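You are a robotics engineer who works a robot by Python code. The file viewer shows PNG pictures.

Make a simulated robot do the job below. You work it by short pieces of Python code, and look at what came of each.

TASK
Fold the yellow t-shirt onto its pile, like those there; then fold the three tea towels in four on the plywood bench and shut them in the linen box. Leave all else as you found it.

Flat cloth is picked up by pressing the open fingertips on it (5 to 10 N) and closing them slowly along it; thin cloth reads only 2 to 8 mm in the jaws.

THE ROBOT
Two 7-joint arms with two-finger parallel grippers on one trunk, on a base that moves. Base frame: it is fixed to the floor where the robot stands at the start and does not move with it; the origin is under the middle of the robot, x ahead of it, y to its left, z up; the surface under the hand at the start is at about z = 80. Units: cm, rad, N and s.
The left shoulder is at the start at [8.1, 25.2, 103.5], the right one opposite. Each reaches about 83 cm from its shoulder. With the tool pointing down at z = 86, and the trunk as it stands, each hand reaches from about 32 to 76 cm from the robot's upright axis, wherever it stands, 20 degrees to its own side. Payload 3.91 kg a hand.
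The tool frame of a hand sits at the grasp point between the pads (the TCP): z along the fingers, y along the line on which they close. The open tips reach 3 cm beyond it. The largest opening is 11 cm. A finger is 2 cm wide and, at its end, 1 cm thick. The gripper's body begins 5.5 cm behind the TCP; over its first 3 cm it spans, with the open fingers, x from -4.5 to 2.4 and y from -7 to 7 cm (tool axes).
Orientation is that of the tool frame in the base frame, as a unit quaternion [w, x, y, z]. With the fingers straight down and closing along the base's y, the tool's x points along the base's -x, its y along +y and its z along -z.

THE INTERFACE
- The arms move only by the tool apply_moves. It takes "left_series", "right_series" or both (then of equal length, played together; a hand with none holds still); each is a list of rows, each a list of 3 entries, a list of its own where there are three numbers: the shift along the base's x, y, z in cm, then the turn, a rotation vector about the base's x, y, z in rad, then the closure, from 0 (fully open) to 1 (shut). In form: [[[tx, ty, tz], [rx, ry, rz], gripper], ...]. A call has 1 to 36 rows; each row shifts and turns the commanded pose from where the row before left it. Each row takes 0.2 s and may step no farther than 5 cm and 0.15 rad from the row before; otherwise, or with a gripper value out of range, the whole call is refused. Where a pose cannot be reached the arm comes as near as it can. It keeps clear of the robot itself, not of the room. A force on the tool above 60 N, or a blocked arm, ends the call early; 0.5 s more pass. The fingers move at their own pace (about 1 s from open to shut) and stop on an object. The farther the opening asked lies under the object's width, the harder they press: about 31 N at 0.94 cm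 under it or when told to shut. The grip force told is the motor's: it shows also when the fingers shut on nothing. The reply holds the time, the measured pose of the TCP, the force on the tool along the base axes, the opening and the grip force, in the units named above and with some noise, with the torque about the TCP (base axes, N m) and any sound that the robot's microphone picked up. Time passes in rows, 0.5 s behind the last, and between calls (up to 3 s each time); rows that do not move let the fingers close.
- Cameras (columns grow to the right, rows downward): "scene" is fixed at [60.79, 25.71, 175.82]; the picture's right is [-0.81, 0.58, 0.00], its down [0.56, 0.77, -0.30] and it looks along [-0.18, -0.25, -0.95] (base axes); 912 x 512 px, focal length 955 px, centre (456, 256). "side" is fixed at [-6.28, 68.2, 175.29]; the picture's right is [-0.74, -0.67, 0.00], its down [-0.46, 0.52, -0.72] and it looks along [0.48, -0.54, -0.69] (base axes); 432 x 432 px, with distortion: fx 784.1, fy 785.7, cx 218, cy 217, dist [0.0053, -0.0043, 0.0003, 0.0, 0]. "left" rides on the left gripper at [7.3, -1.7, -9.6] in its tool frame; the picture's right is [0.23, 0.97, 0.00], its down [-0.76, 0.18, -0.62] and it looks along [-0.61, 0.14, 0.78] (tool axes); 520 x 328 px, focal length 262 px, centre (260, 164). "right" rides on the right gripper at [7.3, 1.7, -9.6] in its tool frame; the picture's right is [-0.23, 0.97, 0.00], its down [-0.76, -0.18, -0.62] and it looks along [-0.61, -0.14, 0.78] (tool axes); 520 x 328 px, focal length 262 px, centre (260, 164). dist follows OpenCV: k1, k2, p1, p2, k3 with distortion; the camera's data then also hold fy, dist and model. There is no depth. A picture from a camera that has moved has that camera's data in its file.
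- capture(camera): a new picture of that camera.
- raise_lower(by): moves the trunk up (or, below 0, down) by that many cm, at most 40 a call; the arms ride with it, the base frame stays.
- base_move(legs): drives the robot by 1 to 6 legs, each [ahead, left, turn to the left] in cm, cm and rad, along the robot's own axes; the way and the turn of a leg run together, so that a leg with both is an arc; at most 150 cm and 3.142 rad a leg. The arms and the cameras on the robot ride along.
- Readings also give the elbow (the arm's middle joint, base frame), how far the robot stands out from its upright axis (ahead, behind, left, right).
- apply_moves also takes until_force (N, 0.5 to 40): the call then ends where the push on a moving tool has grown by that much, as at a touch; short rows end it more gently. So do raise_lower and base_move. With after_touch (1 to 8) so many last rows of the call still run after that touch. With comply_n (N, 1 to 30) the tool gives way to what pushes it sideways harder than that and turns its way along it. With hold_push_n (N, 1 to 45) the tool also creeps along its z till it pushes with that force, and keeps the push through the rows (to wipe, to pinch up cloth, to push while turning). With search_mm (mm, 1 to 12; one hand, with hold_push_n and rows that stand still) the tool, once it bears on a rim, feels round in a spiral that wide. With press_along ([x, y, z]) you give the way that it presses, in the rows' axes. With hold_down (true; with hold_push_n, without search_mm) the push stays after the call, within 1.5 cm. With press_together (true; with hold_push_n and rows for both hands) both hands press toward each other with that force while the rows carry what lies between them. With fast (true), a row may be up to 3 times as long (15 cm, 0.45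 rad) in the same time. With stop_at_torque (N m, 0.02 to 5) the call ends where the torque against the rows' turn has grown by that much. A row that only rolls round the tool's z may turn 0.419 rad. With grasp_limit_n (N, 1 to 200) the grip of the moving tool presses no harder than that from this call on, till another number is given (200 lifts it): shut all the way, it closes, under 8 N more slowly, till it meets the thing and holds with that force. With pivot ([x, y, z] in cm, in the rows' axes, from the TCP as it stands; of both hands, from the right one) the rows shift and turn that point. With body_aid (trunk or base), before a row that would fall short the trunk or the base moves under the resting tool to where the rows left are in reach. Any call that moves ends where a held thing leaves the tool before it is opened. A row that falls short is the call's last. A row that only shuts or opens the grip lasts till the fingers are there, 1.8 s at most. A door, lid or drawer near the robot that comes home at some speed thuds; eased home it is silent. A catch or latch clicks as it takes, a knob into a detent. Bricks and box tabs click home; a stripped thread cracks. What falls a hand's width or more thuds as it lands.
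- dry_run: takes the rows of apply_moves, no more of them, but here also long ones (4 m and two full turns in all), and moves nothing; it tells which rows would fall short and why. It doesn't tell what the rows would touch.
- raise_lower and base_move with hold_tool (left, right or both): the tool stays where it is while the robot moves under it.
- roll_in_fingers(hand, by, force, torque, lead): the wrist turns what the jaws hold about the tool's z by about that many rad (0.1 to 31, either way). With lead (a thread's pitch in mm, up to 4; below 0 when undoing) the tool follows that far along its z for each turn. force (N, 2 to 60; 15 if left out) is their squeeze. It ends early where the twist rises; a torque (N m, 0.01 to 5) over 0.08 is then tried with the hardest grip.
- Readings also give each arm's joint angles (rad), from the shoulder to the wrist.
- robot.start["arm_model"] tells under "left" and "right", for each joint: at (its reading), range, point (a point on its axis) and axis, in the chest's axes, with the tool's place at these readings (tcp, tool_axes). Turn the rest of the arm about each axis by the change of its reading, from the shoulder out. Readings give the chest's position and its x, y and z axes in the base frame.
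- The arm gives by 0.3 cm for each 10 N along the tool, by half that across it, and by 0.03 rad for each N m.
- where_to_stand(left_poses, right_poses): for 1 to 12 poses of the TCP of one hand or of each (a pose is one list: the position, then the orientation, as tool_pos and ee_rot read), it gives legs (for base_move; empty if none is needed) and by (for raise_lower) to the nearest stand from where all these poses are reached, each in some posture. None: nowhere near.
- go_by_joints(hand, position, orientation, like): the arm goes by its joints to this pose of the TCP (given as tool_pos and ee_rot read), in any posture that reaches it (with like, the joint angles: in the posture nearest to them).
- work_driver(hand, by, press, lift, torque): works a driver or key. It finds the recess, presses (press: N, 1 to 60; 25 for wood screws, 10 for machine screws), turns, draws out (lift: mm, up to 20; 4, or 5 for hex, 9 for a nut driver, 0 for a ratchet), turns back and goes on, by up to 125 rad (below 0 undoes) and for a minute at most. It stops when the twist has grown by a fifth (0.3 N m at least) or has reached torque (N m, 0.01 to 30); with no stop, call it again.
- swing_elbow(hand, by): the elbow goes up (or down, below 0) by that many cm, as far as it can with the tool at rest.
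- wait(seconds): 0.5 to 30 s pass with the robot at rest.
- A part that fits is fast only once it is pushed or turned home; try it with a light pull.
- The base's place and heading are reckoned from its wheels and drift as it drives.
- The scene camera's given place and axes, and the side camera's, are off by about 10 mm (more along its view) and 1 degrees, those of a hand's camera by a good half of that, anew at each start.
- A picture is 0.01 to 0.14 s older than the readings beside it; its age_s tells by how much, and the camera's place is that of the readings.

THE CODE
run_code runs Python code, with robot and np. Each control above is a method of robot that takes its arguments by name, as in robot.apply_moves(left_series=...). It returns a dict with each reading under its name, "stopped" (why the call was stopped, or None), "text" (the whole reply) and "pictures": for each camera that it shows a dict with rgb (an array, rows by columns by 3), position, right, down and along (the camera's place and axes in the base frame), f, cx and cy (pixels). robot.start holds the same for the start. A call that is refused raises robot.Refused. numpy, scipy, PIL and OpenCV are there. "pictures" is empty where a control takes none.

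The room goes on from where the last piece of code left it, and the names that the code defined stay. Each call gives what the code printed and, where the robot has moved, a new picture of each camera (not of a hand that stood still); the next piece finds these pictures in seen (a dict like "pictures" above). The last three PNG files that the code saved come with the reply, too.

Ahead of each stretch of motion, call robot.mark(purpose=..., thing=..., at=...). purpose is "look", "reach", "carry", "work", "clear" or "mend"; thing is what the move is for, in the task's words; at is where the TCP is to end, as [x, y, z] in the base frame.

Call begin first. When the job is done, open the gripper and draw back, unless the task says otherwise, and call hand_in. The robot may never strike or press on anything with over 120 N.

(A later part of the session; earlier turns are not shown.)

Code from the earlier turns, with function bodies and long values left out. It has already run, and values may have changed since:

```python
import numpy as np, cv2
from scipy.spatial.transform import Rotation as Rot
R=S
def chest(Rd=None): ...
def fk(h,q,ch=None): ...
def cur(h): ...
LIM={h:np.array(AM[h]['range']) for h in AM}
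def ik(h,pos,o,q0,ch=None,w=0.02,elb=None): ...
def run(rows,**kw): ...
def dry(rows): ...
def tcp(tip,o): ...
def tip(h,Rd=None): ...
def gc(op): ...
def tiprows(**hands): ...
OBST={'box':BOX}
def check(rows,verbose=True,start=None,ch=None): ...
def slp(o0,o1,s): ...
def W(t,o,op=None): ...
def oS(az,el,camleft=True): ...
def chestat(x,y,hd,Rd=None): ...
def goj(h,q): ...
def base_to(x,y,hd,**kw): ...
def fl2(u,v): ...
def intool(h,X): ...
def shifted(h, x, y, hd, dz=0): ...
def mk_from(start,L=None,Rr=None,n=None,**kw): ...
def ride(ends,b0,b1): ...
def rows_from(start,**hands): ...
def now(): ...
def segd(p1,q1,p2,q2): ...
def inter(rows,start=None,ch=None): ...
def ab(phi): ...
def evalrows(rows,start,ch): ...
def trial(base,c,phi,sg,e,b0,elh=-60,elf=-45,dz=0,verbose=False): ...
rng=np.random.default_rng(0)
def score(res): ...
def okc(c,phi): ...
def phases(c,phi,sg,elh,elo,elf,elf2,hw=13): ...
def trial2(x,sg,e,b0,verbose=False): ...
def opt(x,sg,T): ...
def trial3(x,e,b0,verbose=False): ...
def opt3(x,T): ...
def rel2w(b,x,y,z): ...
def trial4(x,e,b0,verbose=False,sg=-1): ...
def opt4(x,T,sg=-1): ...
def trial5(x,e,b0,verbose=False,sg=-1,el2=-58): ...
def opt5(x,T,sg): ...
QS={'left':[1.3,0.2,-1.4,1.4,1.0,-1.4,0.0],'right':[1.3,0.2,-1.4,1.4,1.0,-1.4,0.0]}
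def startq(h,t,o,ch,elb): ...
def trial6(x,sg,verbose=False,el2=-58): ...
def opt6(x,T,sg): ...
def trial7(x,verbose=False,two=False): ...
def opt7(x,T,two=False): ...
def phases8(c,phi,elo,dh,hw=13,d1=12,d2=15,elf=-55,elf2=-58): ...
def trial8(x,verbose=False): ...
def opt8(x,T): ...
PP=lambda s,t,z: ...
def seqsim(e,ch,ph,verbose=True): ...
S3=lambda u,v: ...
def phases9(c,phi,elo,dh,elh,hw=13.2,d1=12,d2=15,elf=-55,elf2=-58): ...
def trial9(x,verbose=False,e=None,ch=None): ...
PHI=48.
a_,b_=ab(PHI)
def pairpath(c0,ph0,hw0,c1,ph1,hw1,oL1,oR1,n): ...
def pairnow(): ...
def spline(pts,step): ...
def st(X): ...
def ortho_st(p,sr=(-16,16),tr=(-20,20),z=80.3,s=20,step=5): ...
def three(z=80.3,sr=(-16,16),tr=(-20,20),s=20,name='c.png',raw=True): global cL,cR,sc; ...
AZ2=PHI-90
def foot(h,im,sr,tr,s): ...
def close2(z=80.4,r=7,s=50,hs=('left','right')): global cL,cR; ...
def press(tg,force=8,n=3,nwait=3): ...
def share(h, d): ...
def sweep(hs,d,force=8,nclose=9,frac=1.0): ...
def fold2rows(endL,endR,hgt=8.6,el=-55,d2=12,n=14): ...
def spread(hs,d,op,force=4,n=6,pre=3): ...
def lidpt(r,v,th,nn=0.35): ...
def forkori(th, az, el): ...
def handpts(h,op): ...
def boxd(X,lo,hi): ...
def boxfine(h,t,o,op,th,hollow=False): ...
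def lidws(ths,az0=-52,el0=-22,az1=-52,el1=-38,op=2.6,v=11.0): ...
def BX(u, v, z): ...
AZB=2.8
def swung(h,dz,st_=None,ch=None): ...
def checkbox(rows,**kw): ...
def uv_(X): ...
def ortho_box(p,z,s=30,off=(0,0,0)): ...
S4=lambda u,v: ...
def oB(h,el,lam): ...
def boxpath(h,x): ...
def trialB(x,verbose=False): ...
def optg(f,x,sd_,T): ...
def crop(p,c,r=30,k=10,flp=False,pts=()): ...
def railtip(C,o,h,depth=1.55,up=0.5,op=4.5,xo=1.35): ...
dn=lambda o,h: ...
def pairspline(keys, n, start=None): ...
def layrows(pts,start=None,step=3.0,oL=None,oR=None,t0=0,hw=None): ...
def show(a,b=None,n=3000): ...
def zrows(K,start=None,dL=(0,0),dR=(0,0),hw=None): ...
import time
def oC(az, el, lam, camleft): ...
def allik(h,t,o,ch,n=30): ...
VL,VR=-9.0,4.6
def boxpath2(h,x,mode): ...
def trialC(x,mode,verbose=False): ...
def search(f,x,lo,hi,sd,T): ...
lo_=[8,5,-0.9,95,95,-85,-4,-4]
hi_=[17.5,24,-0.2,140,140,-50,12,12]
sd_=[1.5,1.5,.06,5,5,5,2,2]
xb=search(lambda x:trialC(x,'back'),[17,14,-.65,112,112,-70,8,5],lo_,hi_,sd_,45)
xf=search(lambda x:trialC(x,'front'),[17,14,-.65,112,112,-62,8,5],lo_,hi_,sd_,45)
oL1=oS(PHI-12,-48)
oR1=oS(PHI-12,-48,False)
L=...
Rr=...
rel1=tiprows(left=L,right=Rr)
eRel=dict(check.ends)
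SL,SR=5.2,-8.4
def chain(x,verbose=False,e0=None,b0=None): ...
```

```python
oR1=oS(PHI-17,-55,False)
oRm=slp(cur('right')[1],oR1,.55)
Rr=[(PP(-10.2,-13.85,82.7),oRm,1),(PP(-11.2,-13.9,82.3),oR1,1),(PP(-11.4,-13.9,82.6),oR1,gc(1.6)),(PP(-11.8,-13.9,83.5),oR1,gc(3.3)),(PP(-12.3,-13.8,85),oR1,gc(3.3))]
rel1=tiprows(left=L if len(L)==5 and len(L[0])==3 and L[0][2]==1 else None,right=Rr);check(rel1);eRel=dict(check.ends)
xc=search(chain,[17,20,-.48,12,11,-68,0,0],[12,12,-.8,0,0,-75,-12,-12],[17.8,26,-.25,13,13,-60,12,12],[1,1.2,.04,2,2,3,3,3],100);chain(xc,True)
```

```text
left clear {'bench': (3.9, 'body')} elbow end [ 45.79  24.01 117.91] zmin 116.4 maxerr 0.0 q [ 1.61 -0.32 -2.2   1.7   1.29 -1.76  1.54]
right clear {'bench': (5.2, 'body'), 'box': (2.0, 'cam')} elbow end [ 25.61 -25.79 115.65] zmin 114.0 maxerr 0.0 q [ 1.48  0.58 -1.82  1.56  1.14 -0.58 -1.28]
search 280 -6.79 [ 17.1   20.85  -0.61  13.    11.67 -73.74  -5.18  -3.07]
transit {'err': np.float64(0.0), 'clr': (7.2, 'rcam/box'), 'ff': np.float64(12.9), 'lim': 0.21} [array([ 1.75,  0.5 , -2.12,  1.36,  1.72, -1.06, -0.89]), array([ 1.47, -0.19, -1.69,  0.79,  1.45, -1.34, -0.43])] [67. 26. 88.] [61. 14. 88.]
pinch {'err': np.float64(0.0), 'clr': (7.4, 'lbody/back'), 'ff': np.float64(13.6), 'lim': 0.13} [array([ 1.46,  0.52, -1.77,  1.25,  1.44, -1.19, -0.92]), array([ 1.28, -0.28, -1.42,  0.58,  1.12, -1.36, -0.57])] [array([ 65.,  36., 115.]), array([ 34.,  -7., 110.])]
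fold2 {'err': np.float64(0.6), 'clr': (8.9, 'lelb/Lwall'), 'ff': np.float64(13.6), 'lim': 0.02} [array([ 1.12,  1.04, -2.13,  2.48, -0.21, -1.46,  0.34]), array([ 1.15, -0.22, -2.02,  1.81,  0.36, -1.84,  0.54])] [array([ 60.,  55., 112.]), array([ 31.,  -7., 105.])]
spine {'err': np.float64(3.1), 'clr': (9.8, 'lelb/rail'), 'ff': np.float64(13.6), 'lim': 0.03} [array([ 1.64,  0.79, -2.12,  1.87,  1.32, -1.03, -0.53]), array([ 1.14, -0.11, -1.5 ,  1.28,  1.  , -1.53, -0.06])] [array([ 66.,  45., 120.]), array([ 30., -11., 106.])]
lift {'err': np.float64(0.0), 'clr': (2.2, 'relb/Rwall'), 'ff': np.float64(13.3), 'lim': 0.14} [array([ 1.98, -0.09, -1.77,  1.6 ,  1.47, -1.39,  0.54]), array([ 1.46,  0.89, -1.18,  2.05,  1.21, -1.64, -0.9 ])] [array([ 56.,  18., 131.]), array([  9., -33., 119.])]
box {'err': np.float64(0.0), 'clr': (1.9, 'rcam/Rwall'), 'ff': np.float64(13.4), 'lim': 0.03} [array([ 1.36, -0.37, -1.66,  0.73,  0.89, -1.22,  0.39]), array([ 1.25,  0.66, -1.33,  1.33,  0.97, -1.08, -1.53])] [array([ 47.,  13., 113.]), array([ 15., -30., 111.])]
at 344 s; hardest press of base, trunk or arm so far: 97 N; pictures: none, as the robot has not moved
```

```python
for x in([15.5,21.3,-.345,12,11,-68],[15.5,21.5,-.42,12,11,-68],[16,22,-.48,12,11,-68],[14,21,-.42,12,11,-68]):
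    print(x);chain(x,True)
```

```text
[15.5, 21.3, -0.345, 12, 11, -68]
transit {'err': np.float64(0.0), 'clr': (6.3, 'rcam/box'), 'ff': np.float64(11.6), 'lim': 0.17} [array([ 1.6 ,  0.05, -1.94,  0.79,  1.74, -1.23, -1.23]), array([ 1.5 ,  0.19, -1.7 ,  1.14,  1.45, -1.32, -0.2 ])] [67. 11. 88.] [58.  1. 88.]
pinch {'err': np.float64(0.0), 'clr': (7.4, 'lbody/back'), 'ff': np.float64(13.6), 'lim': 0.37} [array([ 1.49, -0.03, -1.95,  0.59,  1.73, -1.18, -1.33]), array([ 1.42,  0.14, -1.72,  1.01,  1.42, -1.24, -0.26])] [array([ 54.,  31., 114.]), array([ 38., -15., 113.])]
fold2 {'err': np.float64(0.0), 'clr': (7.6, 'lelb/Lwall'), 'ff': np.float64(13.6), 'lim': 0.18} [array([ 1.48,  0.76, -2.29,  2.33,  0.02, -1.27,  0.33]), array([ 1.42, -0.21, -2.15,  1.87,  0.68, -1.77,  0.95])] [array([ 55.,  57., 115.]), array([ 40.,  -4., 112.])]
spine {'err': np.float64(0.0), 'clr': (8.2, 'lelb/Lwall'), 'ff': np.float64(13.6), 'lim': 0.14} [array([ 1.71,  0.38, -2.2 ,  1.55,  1.59, -0.97, -0.8 ]), array([ 1.38,  0.15, -1.76,  1.48,  1.27, -1.29,  0.22])] [array([ 59.,  44., 121.]), array([ 37., -15., 111.])]
lift {'err': np.float64(0.0), 'clr': (-0.7, 'relb/Rwall'), 'ff': np.float64(13.3), 'lim': 0.03} [array([ 1.95, -0.37, -1.74,  1.36,  1.39, -1.39,  0.35]), array([ 1.86,  1.35, -1.68,  2.31,  1.22, -1.36, -0.72])] [array([ 48.,  21., 130.]), array([  8., -36., 125.])]
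box {'err': np.float64(23.5), 'clr': (-0.7, 'relb/Rwall'), 'ff': np.float64(16.6), 'lim': 0.03} [array([ 1.68, -0.37, -1.49,  0.89,  1.12, -1.65,  0.26]), array([ 1.51,  1.03, -1.81,  1.56,  1.11, -0.85, -1.23])] [array([ 49.,  21., 122.]), array([ 18., -35., 119.])]
[15.5, 21.5, -0.42, 12, 11, -68]
transit {'err': np.float64(0.0), 'clr': (6.7, 'rcam/box'), 'ff': np.float64(12.1), 'lim': 0.2} [array([ 1.64,  0.18, -1.98,  0.95,  1.74, -1.19, -1.14]), array([ 1.5 ,  0.07, -1.69,  1.02,  1.46, -1.32, -0.28])] [68. 15. 88.] [60.  4. 88.]
pinch {'err': np.float64(0.0), 'clr': (7.4, 'lbody/back'), 'ff': np.float64(13.6), 'lim': 0.42} [array([ 1.53,  0.12, -1.99,  0.79,  1.74, -1.14, -1.21]), array([ 1.41,  0.02, -1.72,  0.87,  1.43, -1.25, -0.35])] [array([ 57.,  32., 116.]), array([ 37., -13., 113.])]
fold2 {'err': np.float64(0.0), 'clr': (8.9, 'lelb/Lwall'), 'ff': np.float64(13.6), 'lim': 0.15} [array([ 1.47,  0.8 , -2.33,  2.37, -0.02, -1.32,  0.39]), array([ 1.43, -0.25, -2.17,  1.85,  0.68, -1.73,  0.91])] [array([ 57.,  55., 115.]), array([ 38.,  -4., 113.])]
spine {'err': np.float64(0.0), 'clr': (9.0, 'lelb/Lwall'), 'ff': np.float64(13.6), 'lim': 0.09} [array([ 1.73,  0.46, -2.24,  1.62,  1.56, -0.94, -0.73]), array([ 1.38,  0.07, -1.77,  1.4 ,  1.29, -1.29,  0.15])] [array([ 61.,  43., 122.]), array([ 35., -14., 112.])]
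lift {'err': np.float64(0.0), 'clr': (0.0, 'relb/Rwall'), 'ff': np.float64(13.3), 'lim': 0.06} [array([ 2.11, -0.34, -1.9 ,  1.41,  1.57, -1.24,  0.42]), array([ 1.86,  1.24, -1.69,  2.24,  1.23, -1.34, -0.74])] [array([ 48.,  20., 134.]), array([  7., -36., 125.])]
box {'err': np.float64(27.2), 'clr': (0.0, 'relb/Rwall'), 'ff': np.float64(13.7), 'lim': 0.02} [array([ 1.81, -0.38, -1.67,  0.62,  1.25, -1.06,  0.53]), array([ 1.52,  0.91, -1.81,  1.47,  1.15, -0.86, -1.29])] [array([ 49.,  18., 126.]), array([ 17., -33., 118.])]
[16, 22, -0.48, 12, 11, -68]
transit {'err': np.float64(0.0), 'clr': (6.9, 'rcam/box'), 'ff': np.float64(12.5), 'lim': 0.21} [array([ 1.67,  0.27, -2.01,  1.07,  1.74, -1.16, -1.06]), array([ 1.49,  0.  , -1.7 ,  0.95,  1.46, -1.33, -0.34])] [68. 18. 88.] [61.  6. 88.]
pinch {'err': np.float64(0.0), 'clr': (7.4, 'lbody/back'), 'ff': np.float64(13.6), 'lim': 0.34} [array([ 1.56,  0.21, -2.02,  0.93,  1.73, -1.1 , -1.11]), array([ 1.41, -0.06, -1.72,  0.79,  1.44, -1.25, -0.41])] [array([ 60.,  33., 117.]), array([ 36., -11., 113.])]
fold2 {'err': np.float64(0.0), 'clr': (9.4, 'lelb/rail'), 'ff': np.float64(13.6), 'lim': 0.11} [array([ 1.46,  0.81, -2.37,  2.4 , -0.05, -1.39,  0.46]), array([ 1.44, -0.28, -2.18,  1.85,  0.66, -1.71,  0.89])] [array([ 60.,  53., 115.]), array([ 37.,  -4., 113.])]
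spine {'err': np.float64(0.0), 'clr': (10.2, 'lelb/Lwall'), 'ff': np.float64(13.6), 'lim': 0.05} [array([ 1.75,  0.52, -2.27,  1.69,  1.53, -0.91, -0.66]), array([ 1.38,  0.02, -1.78,  1.37,  1.3 , -1.29,  0.11])] [array([ 62.,  43., 122.]), array([ 34., -13., 112.])]
lift {'err': np.float64(0.0), 'clr': (1.1, 'relb/Rwall'), 'ff': np.float64(13.3), 'lim': 0.09} [array([ 2.12, -0.31, -1.91,  1.44,  1.57, -1.25,  0.47]), array([ 1.86,  1.16, -1.69,  2.19,  1.24, -1.32, -0.78])] [array([ 49.,  19., 134.]), array([  7., -35., 126.])]
box {'err': np.float64(15.8), 'clr': (1.1, 'relb/Rwall'), 'ff': np.float64(13.4), 'lim': 0.03} [array([ 1.58, -0.37, -1.49,  0.83,  1.06, -1.26,  0.27]), array([ 1.52,  0.83, -1.8 ,  1.4 ,  1.18, -0.86, -1.35])] [array([ 49.,  17., 119.]), array([ 17., -32., 118.])]
[14, 21, -0.42, 12, 11, -68]
transit {'err': np.float64(0.0), 'clr': (6.8, 'rcam/box'), 'ff': np.float64(12.1), 'lim': 0.2} [array([ 1.63,  0.17, -1.97,  0.87,  1.76, -1.2 , -1.2 ]), array([ 1.49,  0.01, -1.69,  0.9 ,  1.47, -1.33, -0.34])] [70. 15. 88.] [61.  5. 88.]
pinch {'err': np.float64(0.0), 'clr': (7.4, 'lbody/back'), 'ff': np.float64(13.6), 'lim': 0.34} [array([ 1.52,  0.1 , -1.98,  0.7 ,  1.76, -1.15, -1.28]), array([ 1.41, -0.06, -1.71,  0.73,  1.45, -1.25, -0.42])] [array([ 55.,  31., 115.]), array([ 36., -11., 113.])]
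fold2 {'err': np.float64(0.0), 'clr': (8.1, 'lelb/Lwall'), 'ff': np.float64(13.6), 'lim': 0.13} [array([ 1.48,  0.85, -2.31,  2.35, -0.01, -1.26,  0.35]), array([ 1.45, -0.27, -2.16,  1.8 ,  0.7 , -1.69,  0.89])] [array([ 56.,  56., 116.]), array([ 37.,  -4., 113.])]
spine {'err': np.float64(0.0), 'clr': (8.3, 'lelb/Lwall'), 'ff': np.float64(13.6), 'lim': 0.12} [array([ 1.73,  0.47, -2.23,  1.58,  1.58, -0.94, -0.79]), array([ 1.39,  0.03, -1.77,  1.32,  1.32, -1.28,  0.11])] [array([ 59.,  43., 122.]), array([ 35., -13., 112.])]
lift {'err': np.float64(0.0), 'clr': (-0.4, 'relb/Rwall'), 'ff': np.float64(13.3), 'lim': 0.09} [array([ 2.11, -0.31, -1.91,  1.42,  1.57, -1.22,  0.4 ]), array([ 1.87,  1.18, -1.7 ,  2.2 ,  1.23, -1.33, -0.72])] [array([ 47.,  20., 134.]), array([  8., -36., 126.])]
box {'err': np.float64(20.8), 'clr': (-0.4, 'relb/Rwall'), 'ff': np.float64(13.4), 'lim': 0.02} [array([ 1.52, -0.38, -1.5 ,  0.75,  0.99, -1.24,  0.34]), array([ 1.53,  0.87, -1.82,  1.43,  1.17, -0.86, -1.29])] [array([ 46.,  18., 117.]), array([ 17., -33., 118.])]
at 344 s; hardest press of base, trunk or arm so far: 97 N; pictures: none, as the robot has not moved
```

```python
ST2=np.array([15.8,21.5,-.42]);b0=np.array(R['robot x, y, heading'])
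backp=lambda t,o:ride({'h':(np.array(t),o,0)},ST2,b0)['h'][:2]
(tl,ol),(tr_,or_)=backp(PP(SL-0.3,-14.0,84.5),oS(AZ2,-92.5)),backp(PP(SR-0.6,-14.2,84.7),oS(AZ2,-92.5,False))
def pairkey(l,r,oL,oR):
    d=l-r;return ((l+r)/2,np.degrees(np.arctan2(d[1],d[0]))-90,np.linalg.norm(d[:2])/2,oL,oR)
etip={h:e[0]+3*e[1].as_matrix()[:,2] for h,e in eRel.items()}
k0=pairkey(etip['left'],etip['right'],eRel['left'][1],eRel['right'][1]);k2=pairkey(tl,tr_,ol,or_)
k1=((k0[0]+k2[0])/2*[1,1,0]+[0,0,90.5],(k0[1]+k2[1])/2,10.6,slp(k0[3],ol,.5),slp(k0[4],or_,.5))
Lp,Rp=pairspline([k1,k2],15,start=k0)
gs=np.linspace(3.3,4.4,len(Lp))
r2=rows_from(eRel,left=[(p,o,gc(g)) for (p,o),g in zip(Lp,gs)],right=[(p,o,gc(g)) for (p,o),g in zip(Rp,gs)])
print(max(np.linalg.norm(r[0]) for v in r2.values() for r in v),max(np.linalg.norm(r[1]) for v in r2.values() for r in v))
w=min(check(rel1),check(r2,start=eRel));inter(r2,eRel)
allr={k:rel1[k]+r2[k] for k in rel1}
ok=dry(allr);print(w,ok)
```

```text
3.407130532310904 0.15230658900672153
left clear {'bench': (3.9, 'body')} elbow end [ 45.79  24.01 117.91] zmin 116.4 maxerr 0.0 q [ 1.61 -0.32 -2.2   1.7   1.29 -1.76  1.54]
right clear {'bench': (5.2, 'body'), 'box': (2.0, 'cam')} elbow end [ 25.61 -25.79 115.65] zmin 114.0 maxerr 0.0 q [ 1.48  0.58 -1.82  1.56  1.14 -0.58 -1.28]
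left clear {} elbow end [ 53.64  38.14 119.44] zmin 118.9 maxerr 0.0 q [ 1.65  0.18 -2.02  0.98  1.76 -1.16 -1.11]
right clear {'box': (4.8, 'cam')} elbow end [ 34.7  -12.6  115.35] zmin 115.3 maxerr 0.0 q [ 1.5   0.1  -1.71  1.06  1.46 -1.31 -0.26]
arm-arm: fore-fore 13.9 fore-hand 13.9 hand-hand 13.9
20 rows: every row is in reach
2.0 True
at 344 s; hardest press of base, trunk or arm so far: 97 N; pictures: scene, side
```

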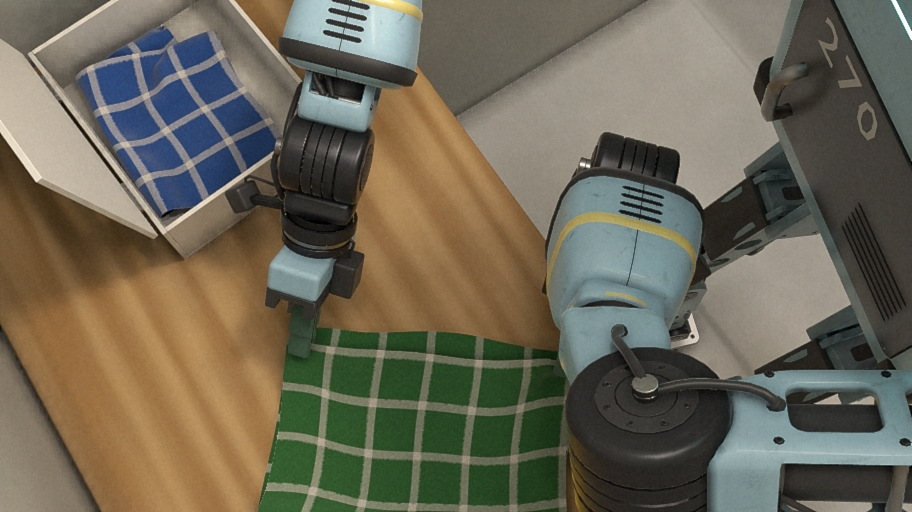

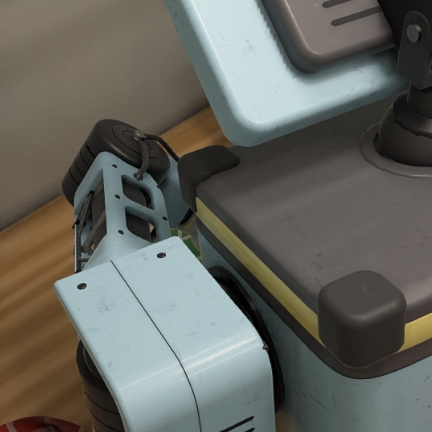

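```python
robot.mark(purpose='work',thing='green tea towel',at=list(map(float,PP(-13,0,84.5))))
run({k:v[:2] for k,v in rel1.items()}) if False else None
run(rel1);print(R['stopped'],st(tip('left')),st(tip('right')),R['left_opening'],R['right_opening'])
three()
```

```text
None [-12.83  13.11  85.02] [-12.3  -13.78  85.  ] 3.35 3.32
at 346 s; hardest press of base, trunk or arm so far: 97 N; pictures: scene, right, left, side, c.png, h.png
```

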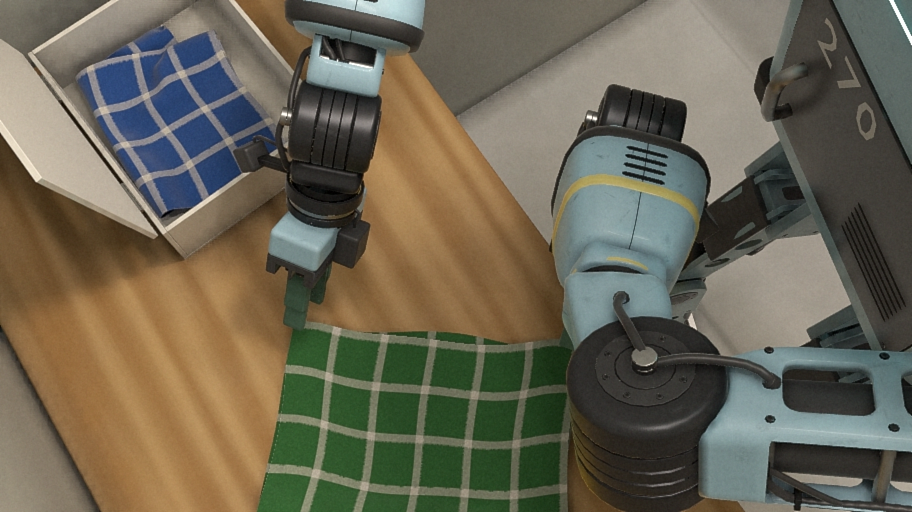

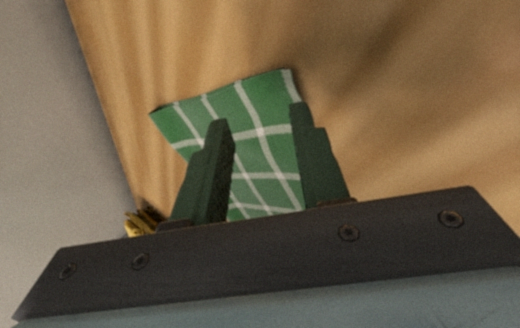

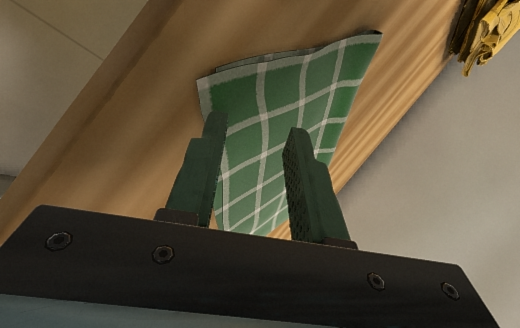

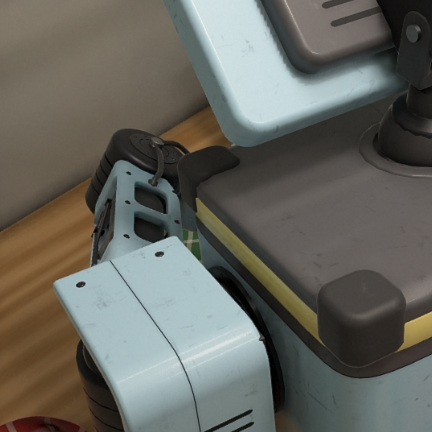

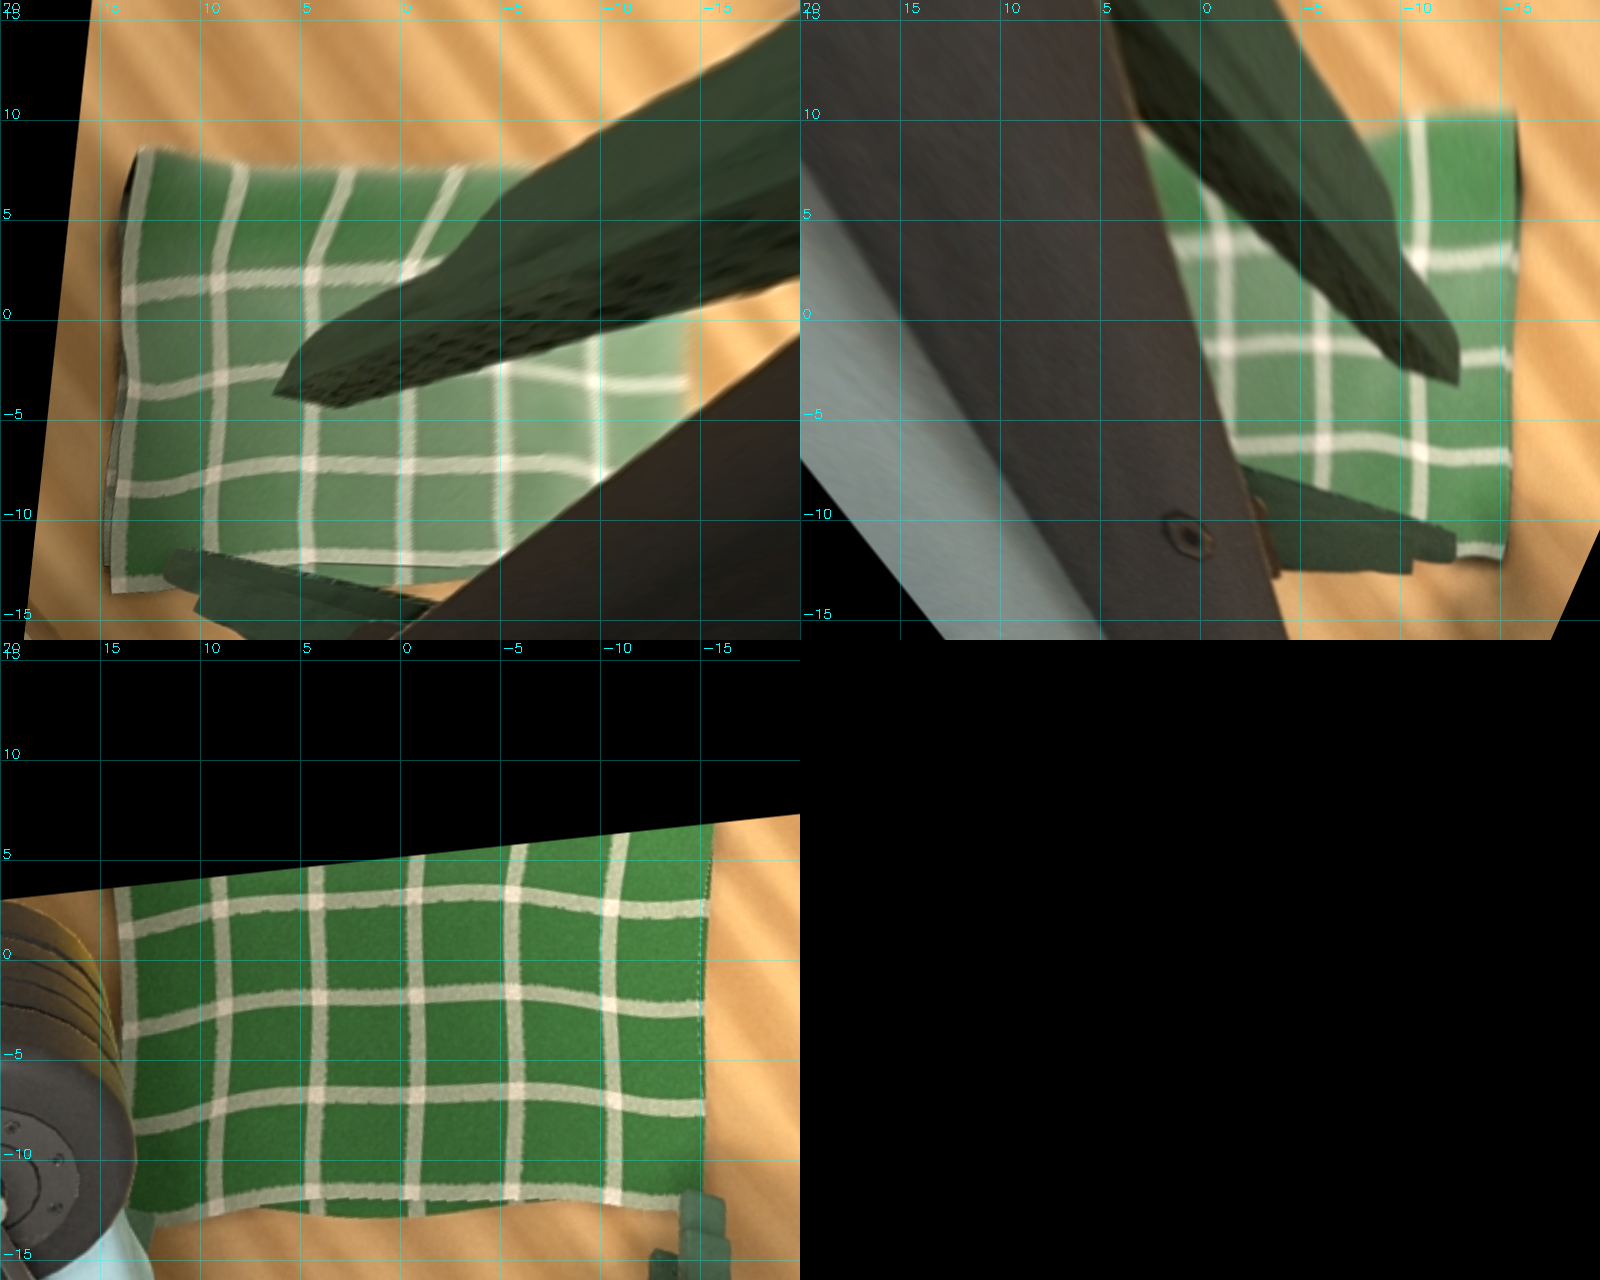

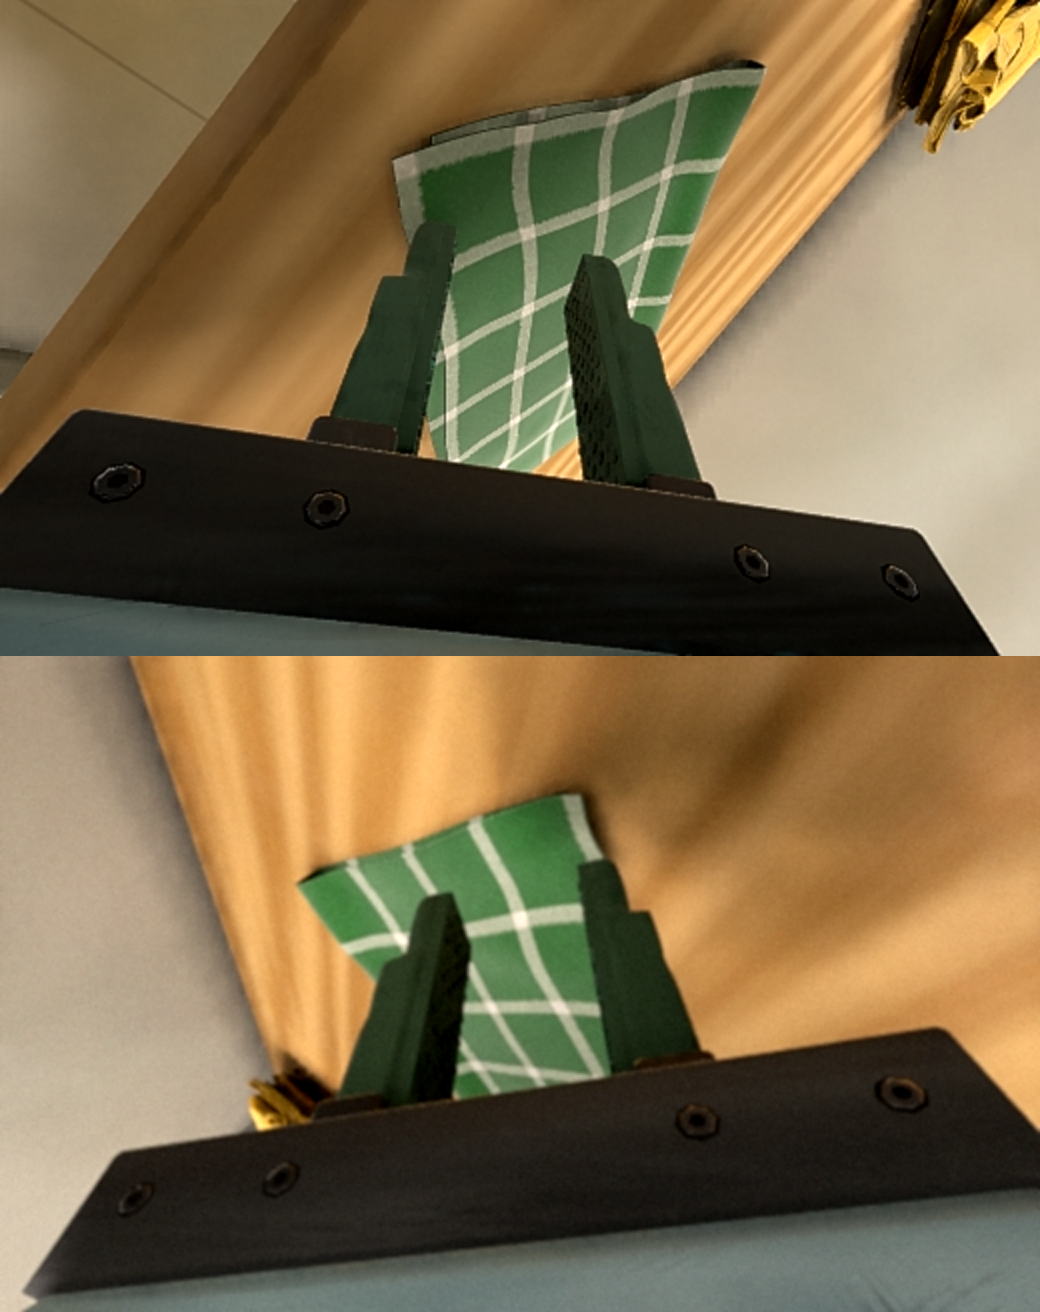

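```python
SL,SR=4.2,-9.6
ST2=np.array([15.5,21.0,-.42]);b0=np.array(R['robot x, y, heading'])
(tl,ol),(tr_,or_)=backp(PP(SL,-13.9,84.0),oS(AZ2,-92.5)),backp(PP(SR,-13.7,84.2),oS(AZ2,-92.5,False))
k0=pairkey(tip('left'),tip('right'),cur('left')[1],cur('right')[1]);k2=pairkey(tl,tr_,ol,or_)
k1=((k0[0]+k2[0])/2*[1,1,0]+[0,0,90],(k0[1]+k2[1])/2,10.6,slp(k0[3],ol,.5),slp(k0[4],or_,.5))
Lp,Rp=pairspline([k1,k2],16)
gs=np.linspace(3.3,4.4,len(Lp))
r2=tiprows(left=[(p,o,gc(g)) for (p,o),g in zip(Lp,gs)],right=[(p,o,gc(g)) for (p,o),g in zip(Rp,gs)])
mx=max(np.linalg.norm(r[1]) for v in r2.values() for r in v);print(mx)
w=check(r2);inter(r2)
if mx<0.149 and w>1.5 and dry(r2):
    robot.mark(purpose='reach',thing='green tea towel',at=list(map(float,PP(SR,-13.7,83.5))))
    run(r2);print(R['stopped'])
    if not R['stopped']:
        base_to(*ST2);print(R['stopped'],R['robot x, y, heading'],st(tip('left')),st(tip('right')),R['left_joint angles'],R['right_joint angles'])
        close2()
```

```text
0.14226383025913508
left clear {} elbow end [ 53.7   38.45 118.75] zmin 117.3 maxerr 0.0 q [ 1.63  0.19 -1.98  0.99  1.72 -1.17 -1.1 ]
right clear {'box': (4.7, 'cam')} elbow end [ 34.55 -12.82 114.8 ] zmin 114.8 maxerr 0.0 q [ 1.49  0.11 -1.7   1.09  1.44 -1.31 -0.24]
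arm-arm: fore-fore 13.8 fore-hand 13.8 hand-hand 13.8
16 rows: every row is in reach
None
None [15.66, 20.84, -0.41] [  4.16 -13.73  84.16] [ -9.68 -13.61  84.19] [1.628, 0.194, -1.976, 0.993, 1.719, -1.173, -1.101] [1.482, 0.108, -1.696, 1.084, 1.431, -1.316, -0.246]
at 352 s; hardest press of base, trunk or arm so far: 97 N; pictures: scene, right, left, side, c.png, h.png
```

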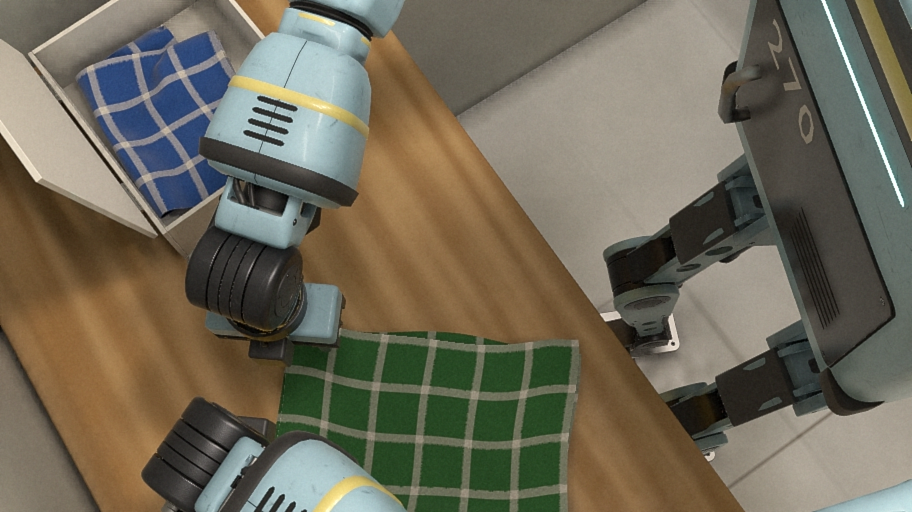

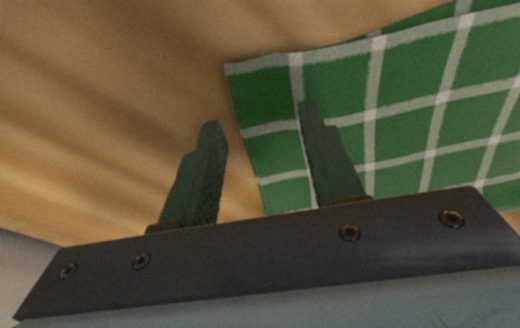

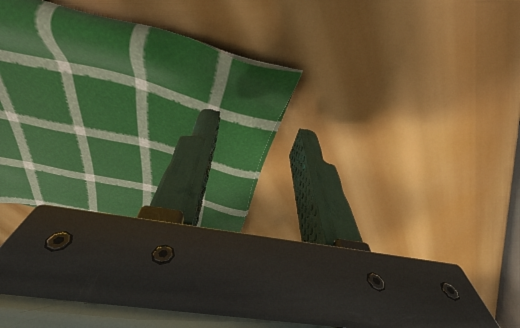

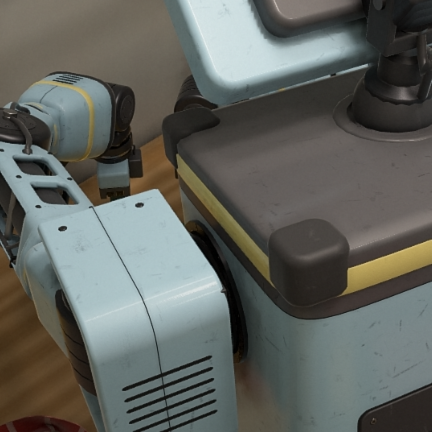

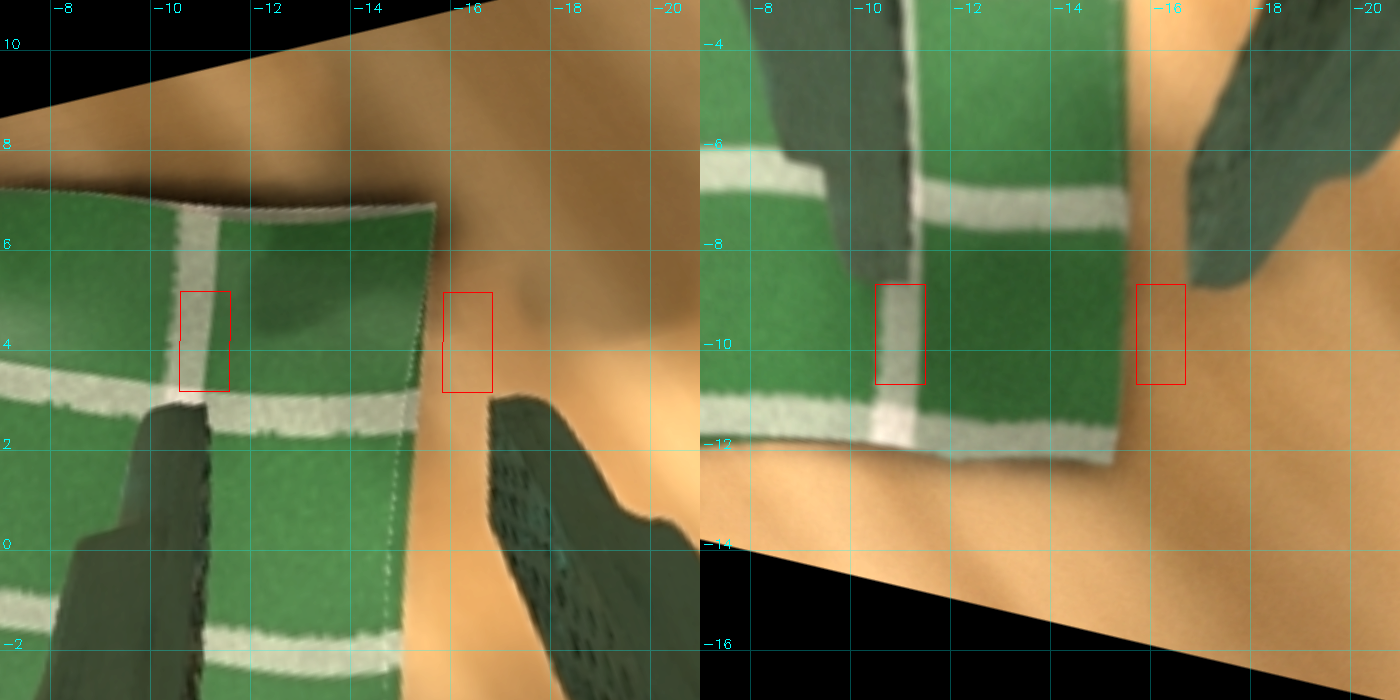

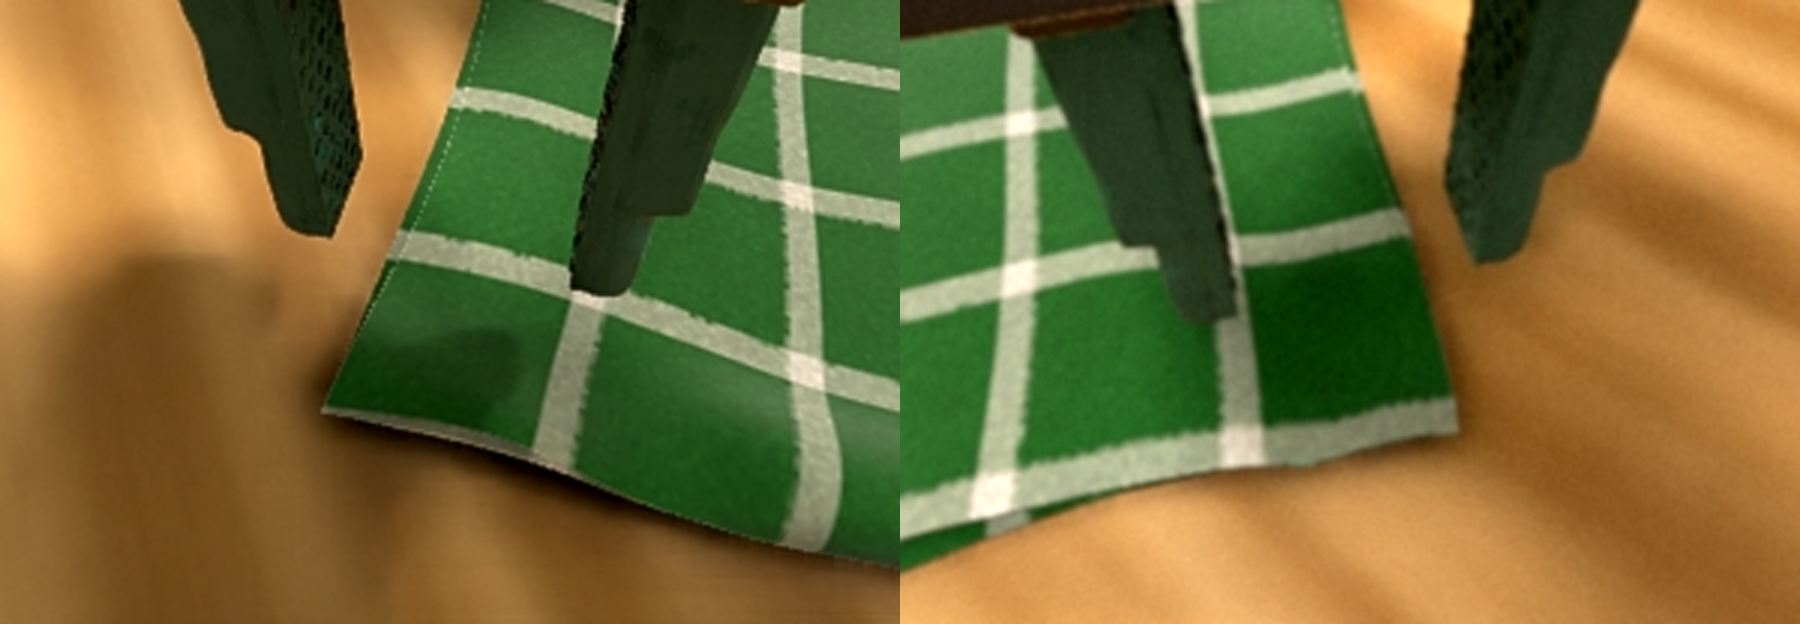

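```python
tq0={h:np.array(R[h+'_wrist_torque']) for h in('left','right')};f0={h:np.array(R[h+'_force']) for h in tq0}
robot.mark(purpose='reach',thing='green tea towel',at=list(map(float,PP(SR,-13.6,83.5))))
SL=4.0
press({'left':(PP(SL,-13.65,81.3),oS(AZ2,-92.5),4.4),'right':(PP(SR-0.1,-13.65,81.6),oS(AZ2,-92.5,False),4.4)},n=3,nwait=4)
print(R['stopped'],R['left_joint angles'])
for h in tq0: print(h,st(tip(h)),share(h,b_))
close2()
```

```text
None [1.532, 0.145, -1.97, 0.878, 1.682, -1.127, -1.141]
left [  3.96 -13.6   79.8 ] (-1.24, array([-1.5,  3.6, 11.8]))
right [ -9.68 -13.62  80.35] (-0.92, array([-2.1, -0.4, 11.2]))
at 353 s; hardest press of base, trunk or arm so far: 97 N; pictures: scene, right, left, side, c.png, h.png
```

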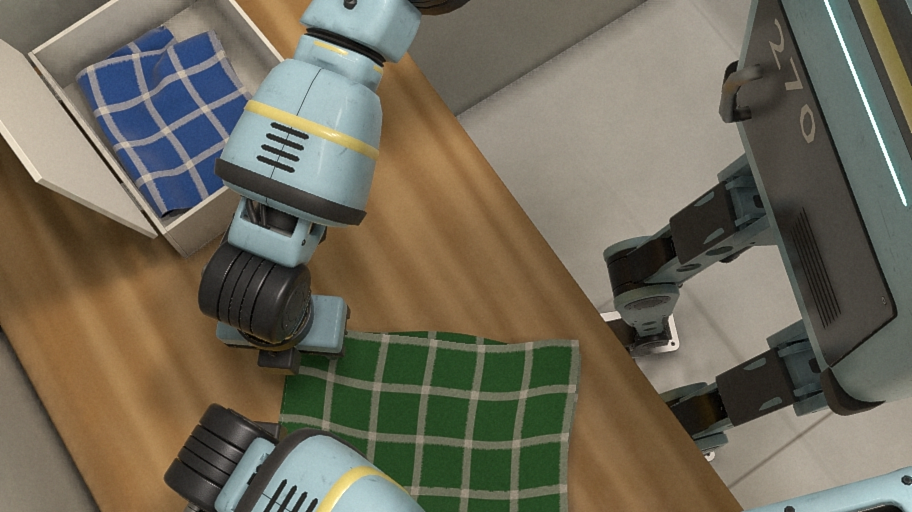

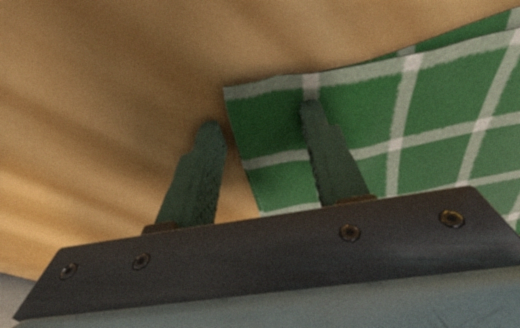

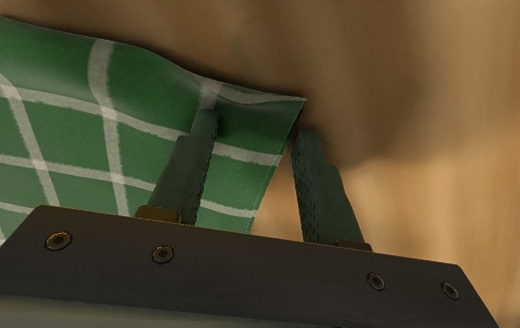

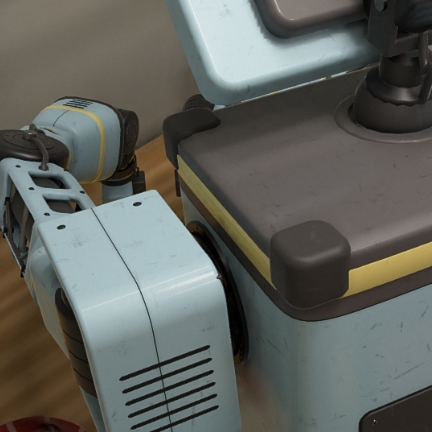

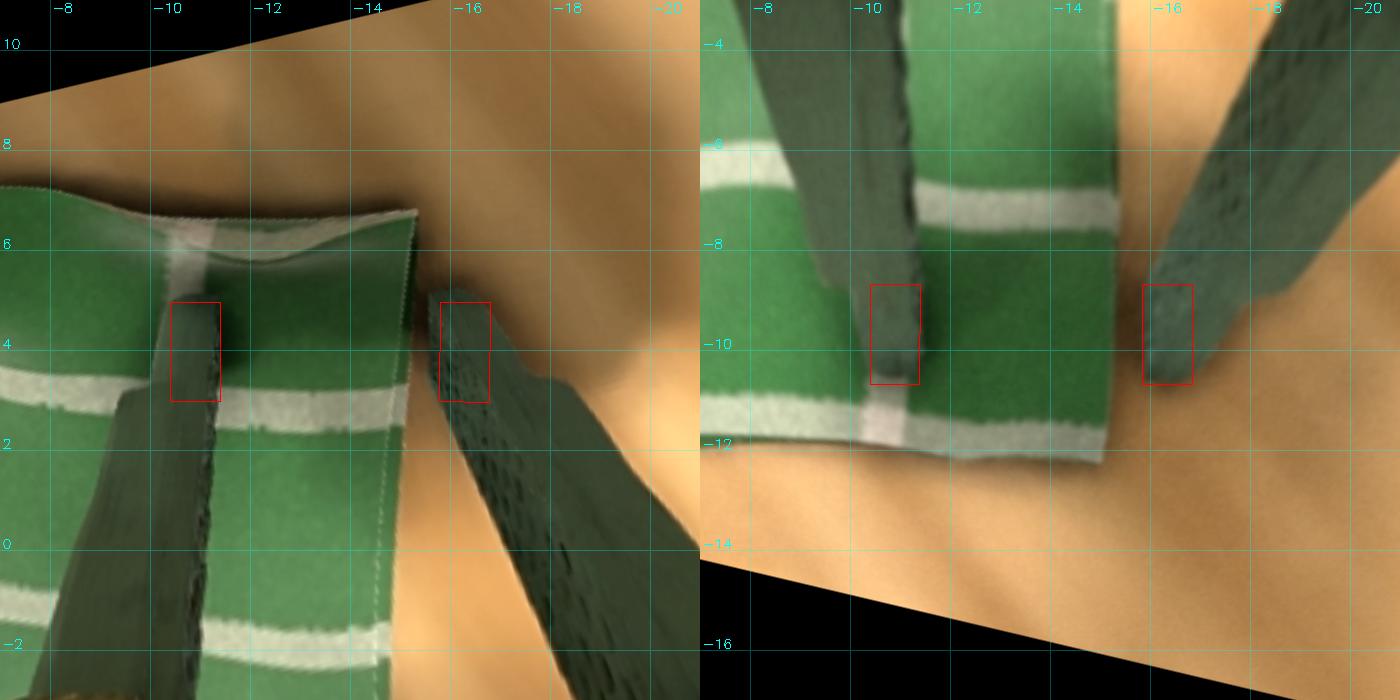

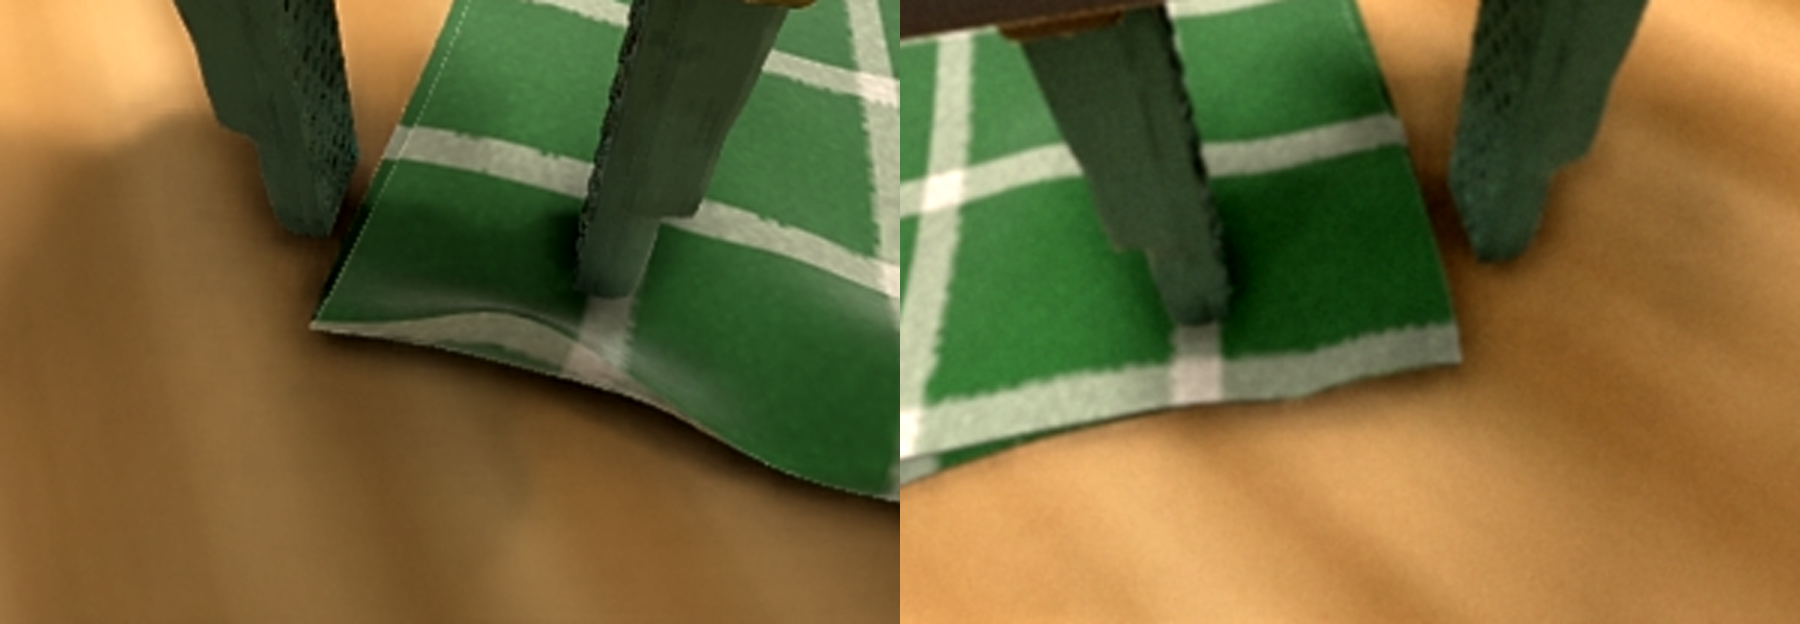

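```python
sweep(['left','right'],b_)
print(R['stopped'],R['left_opening'],R['right_opening'],R['left_grasp_force'],R['right_grasp_force'],st(tip('left')),st(tip('right')))
close2()
rows=fold2rows((SL-0.2,7.6,84.0),(SR-0.45,8.0,84.2));w=check(rows);inter(rows);print(dry(rows))
```

```text
None 0.78 0.84 23.5 8.3 [  3.88 -11.99  79.85] [ -9.63 -11.94  80.41]
left clear {} elbow end [ 58.64  51.96 116.66] zmin 116.7 maxerr 0.0 q [ 1.54  0.73 -2.25  2.32  0.19 -1.3   0.37]
right clear {} elbow end [ 37.63  -9.31 112.91] zmin 112.9 maxerr 0.0 q [ 1.45 -0.11 -2.09  1.93  0.64 -1.69  0.79]
arm-arm: fore-fore 13.6 fore-hand 13.6 hand-hand 13.5
14 rows: every row is in reach
True
at 361 s; hardest press of base, trunk or arm so far: 97 N; pictures: scene, right, left, side, c.png, h.png
```

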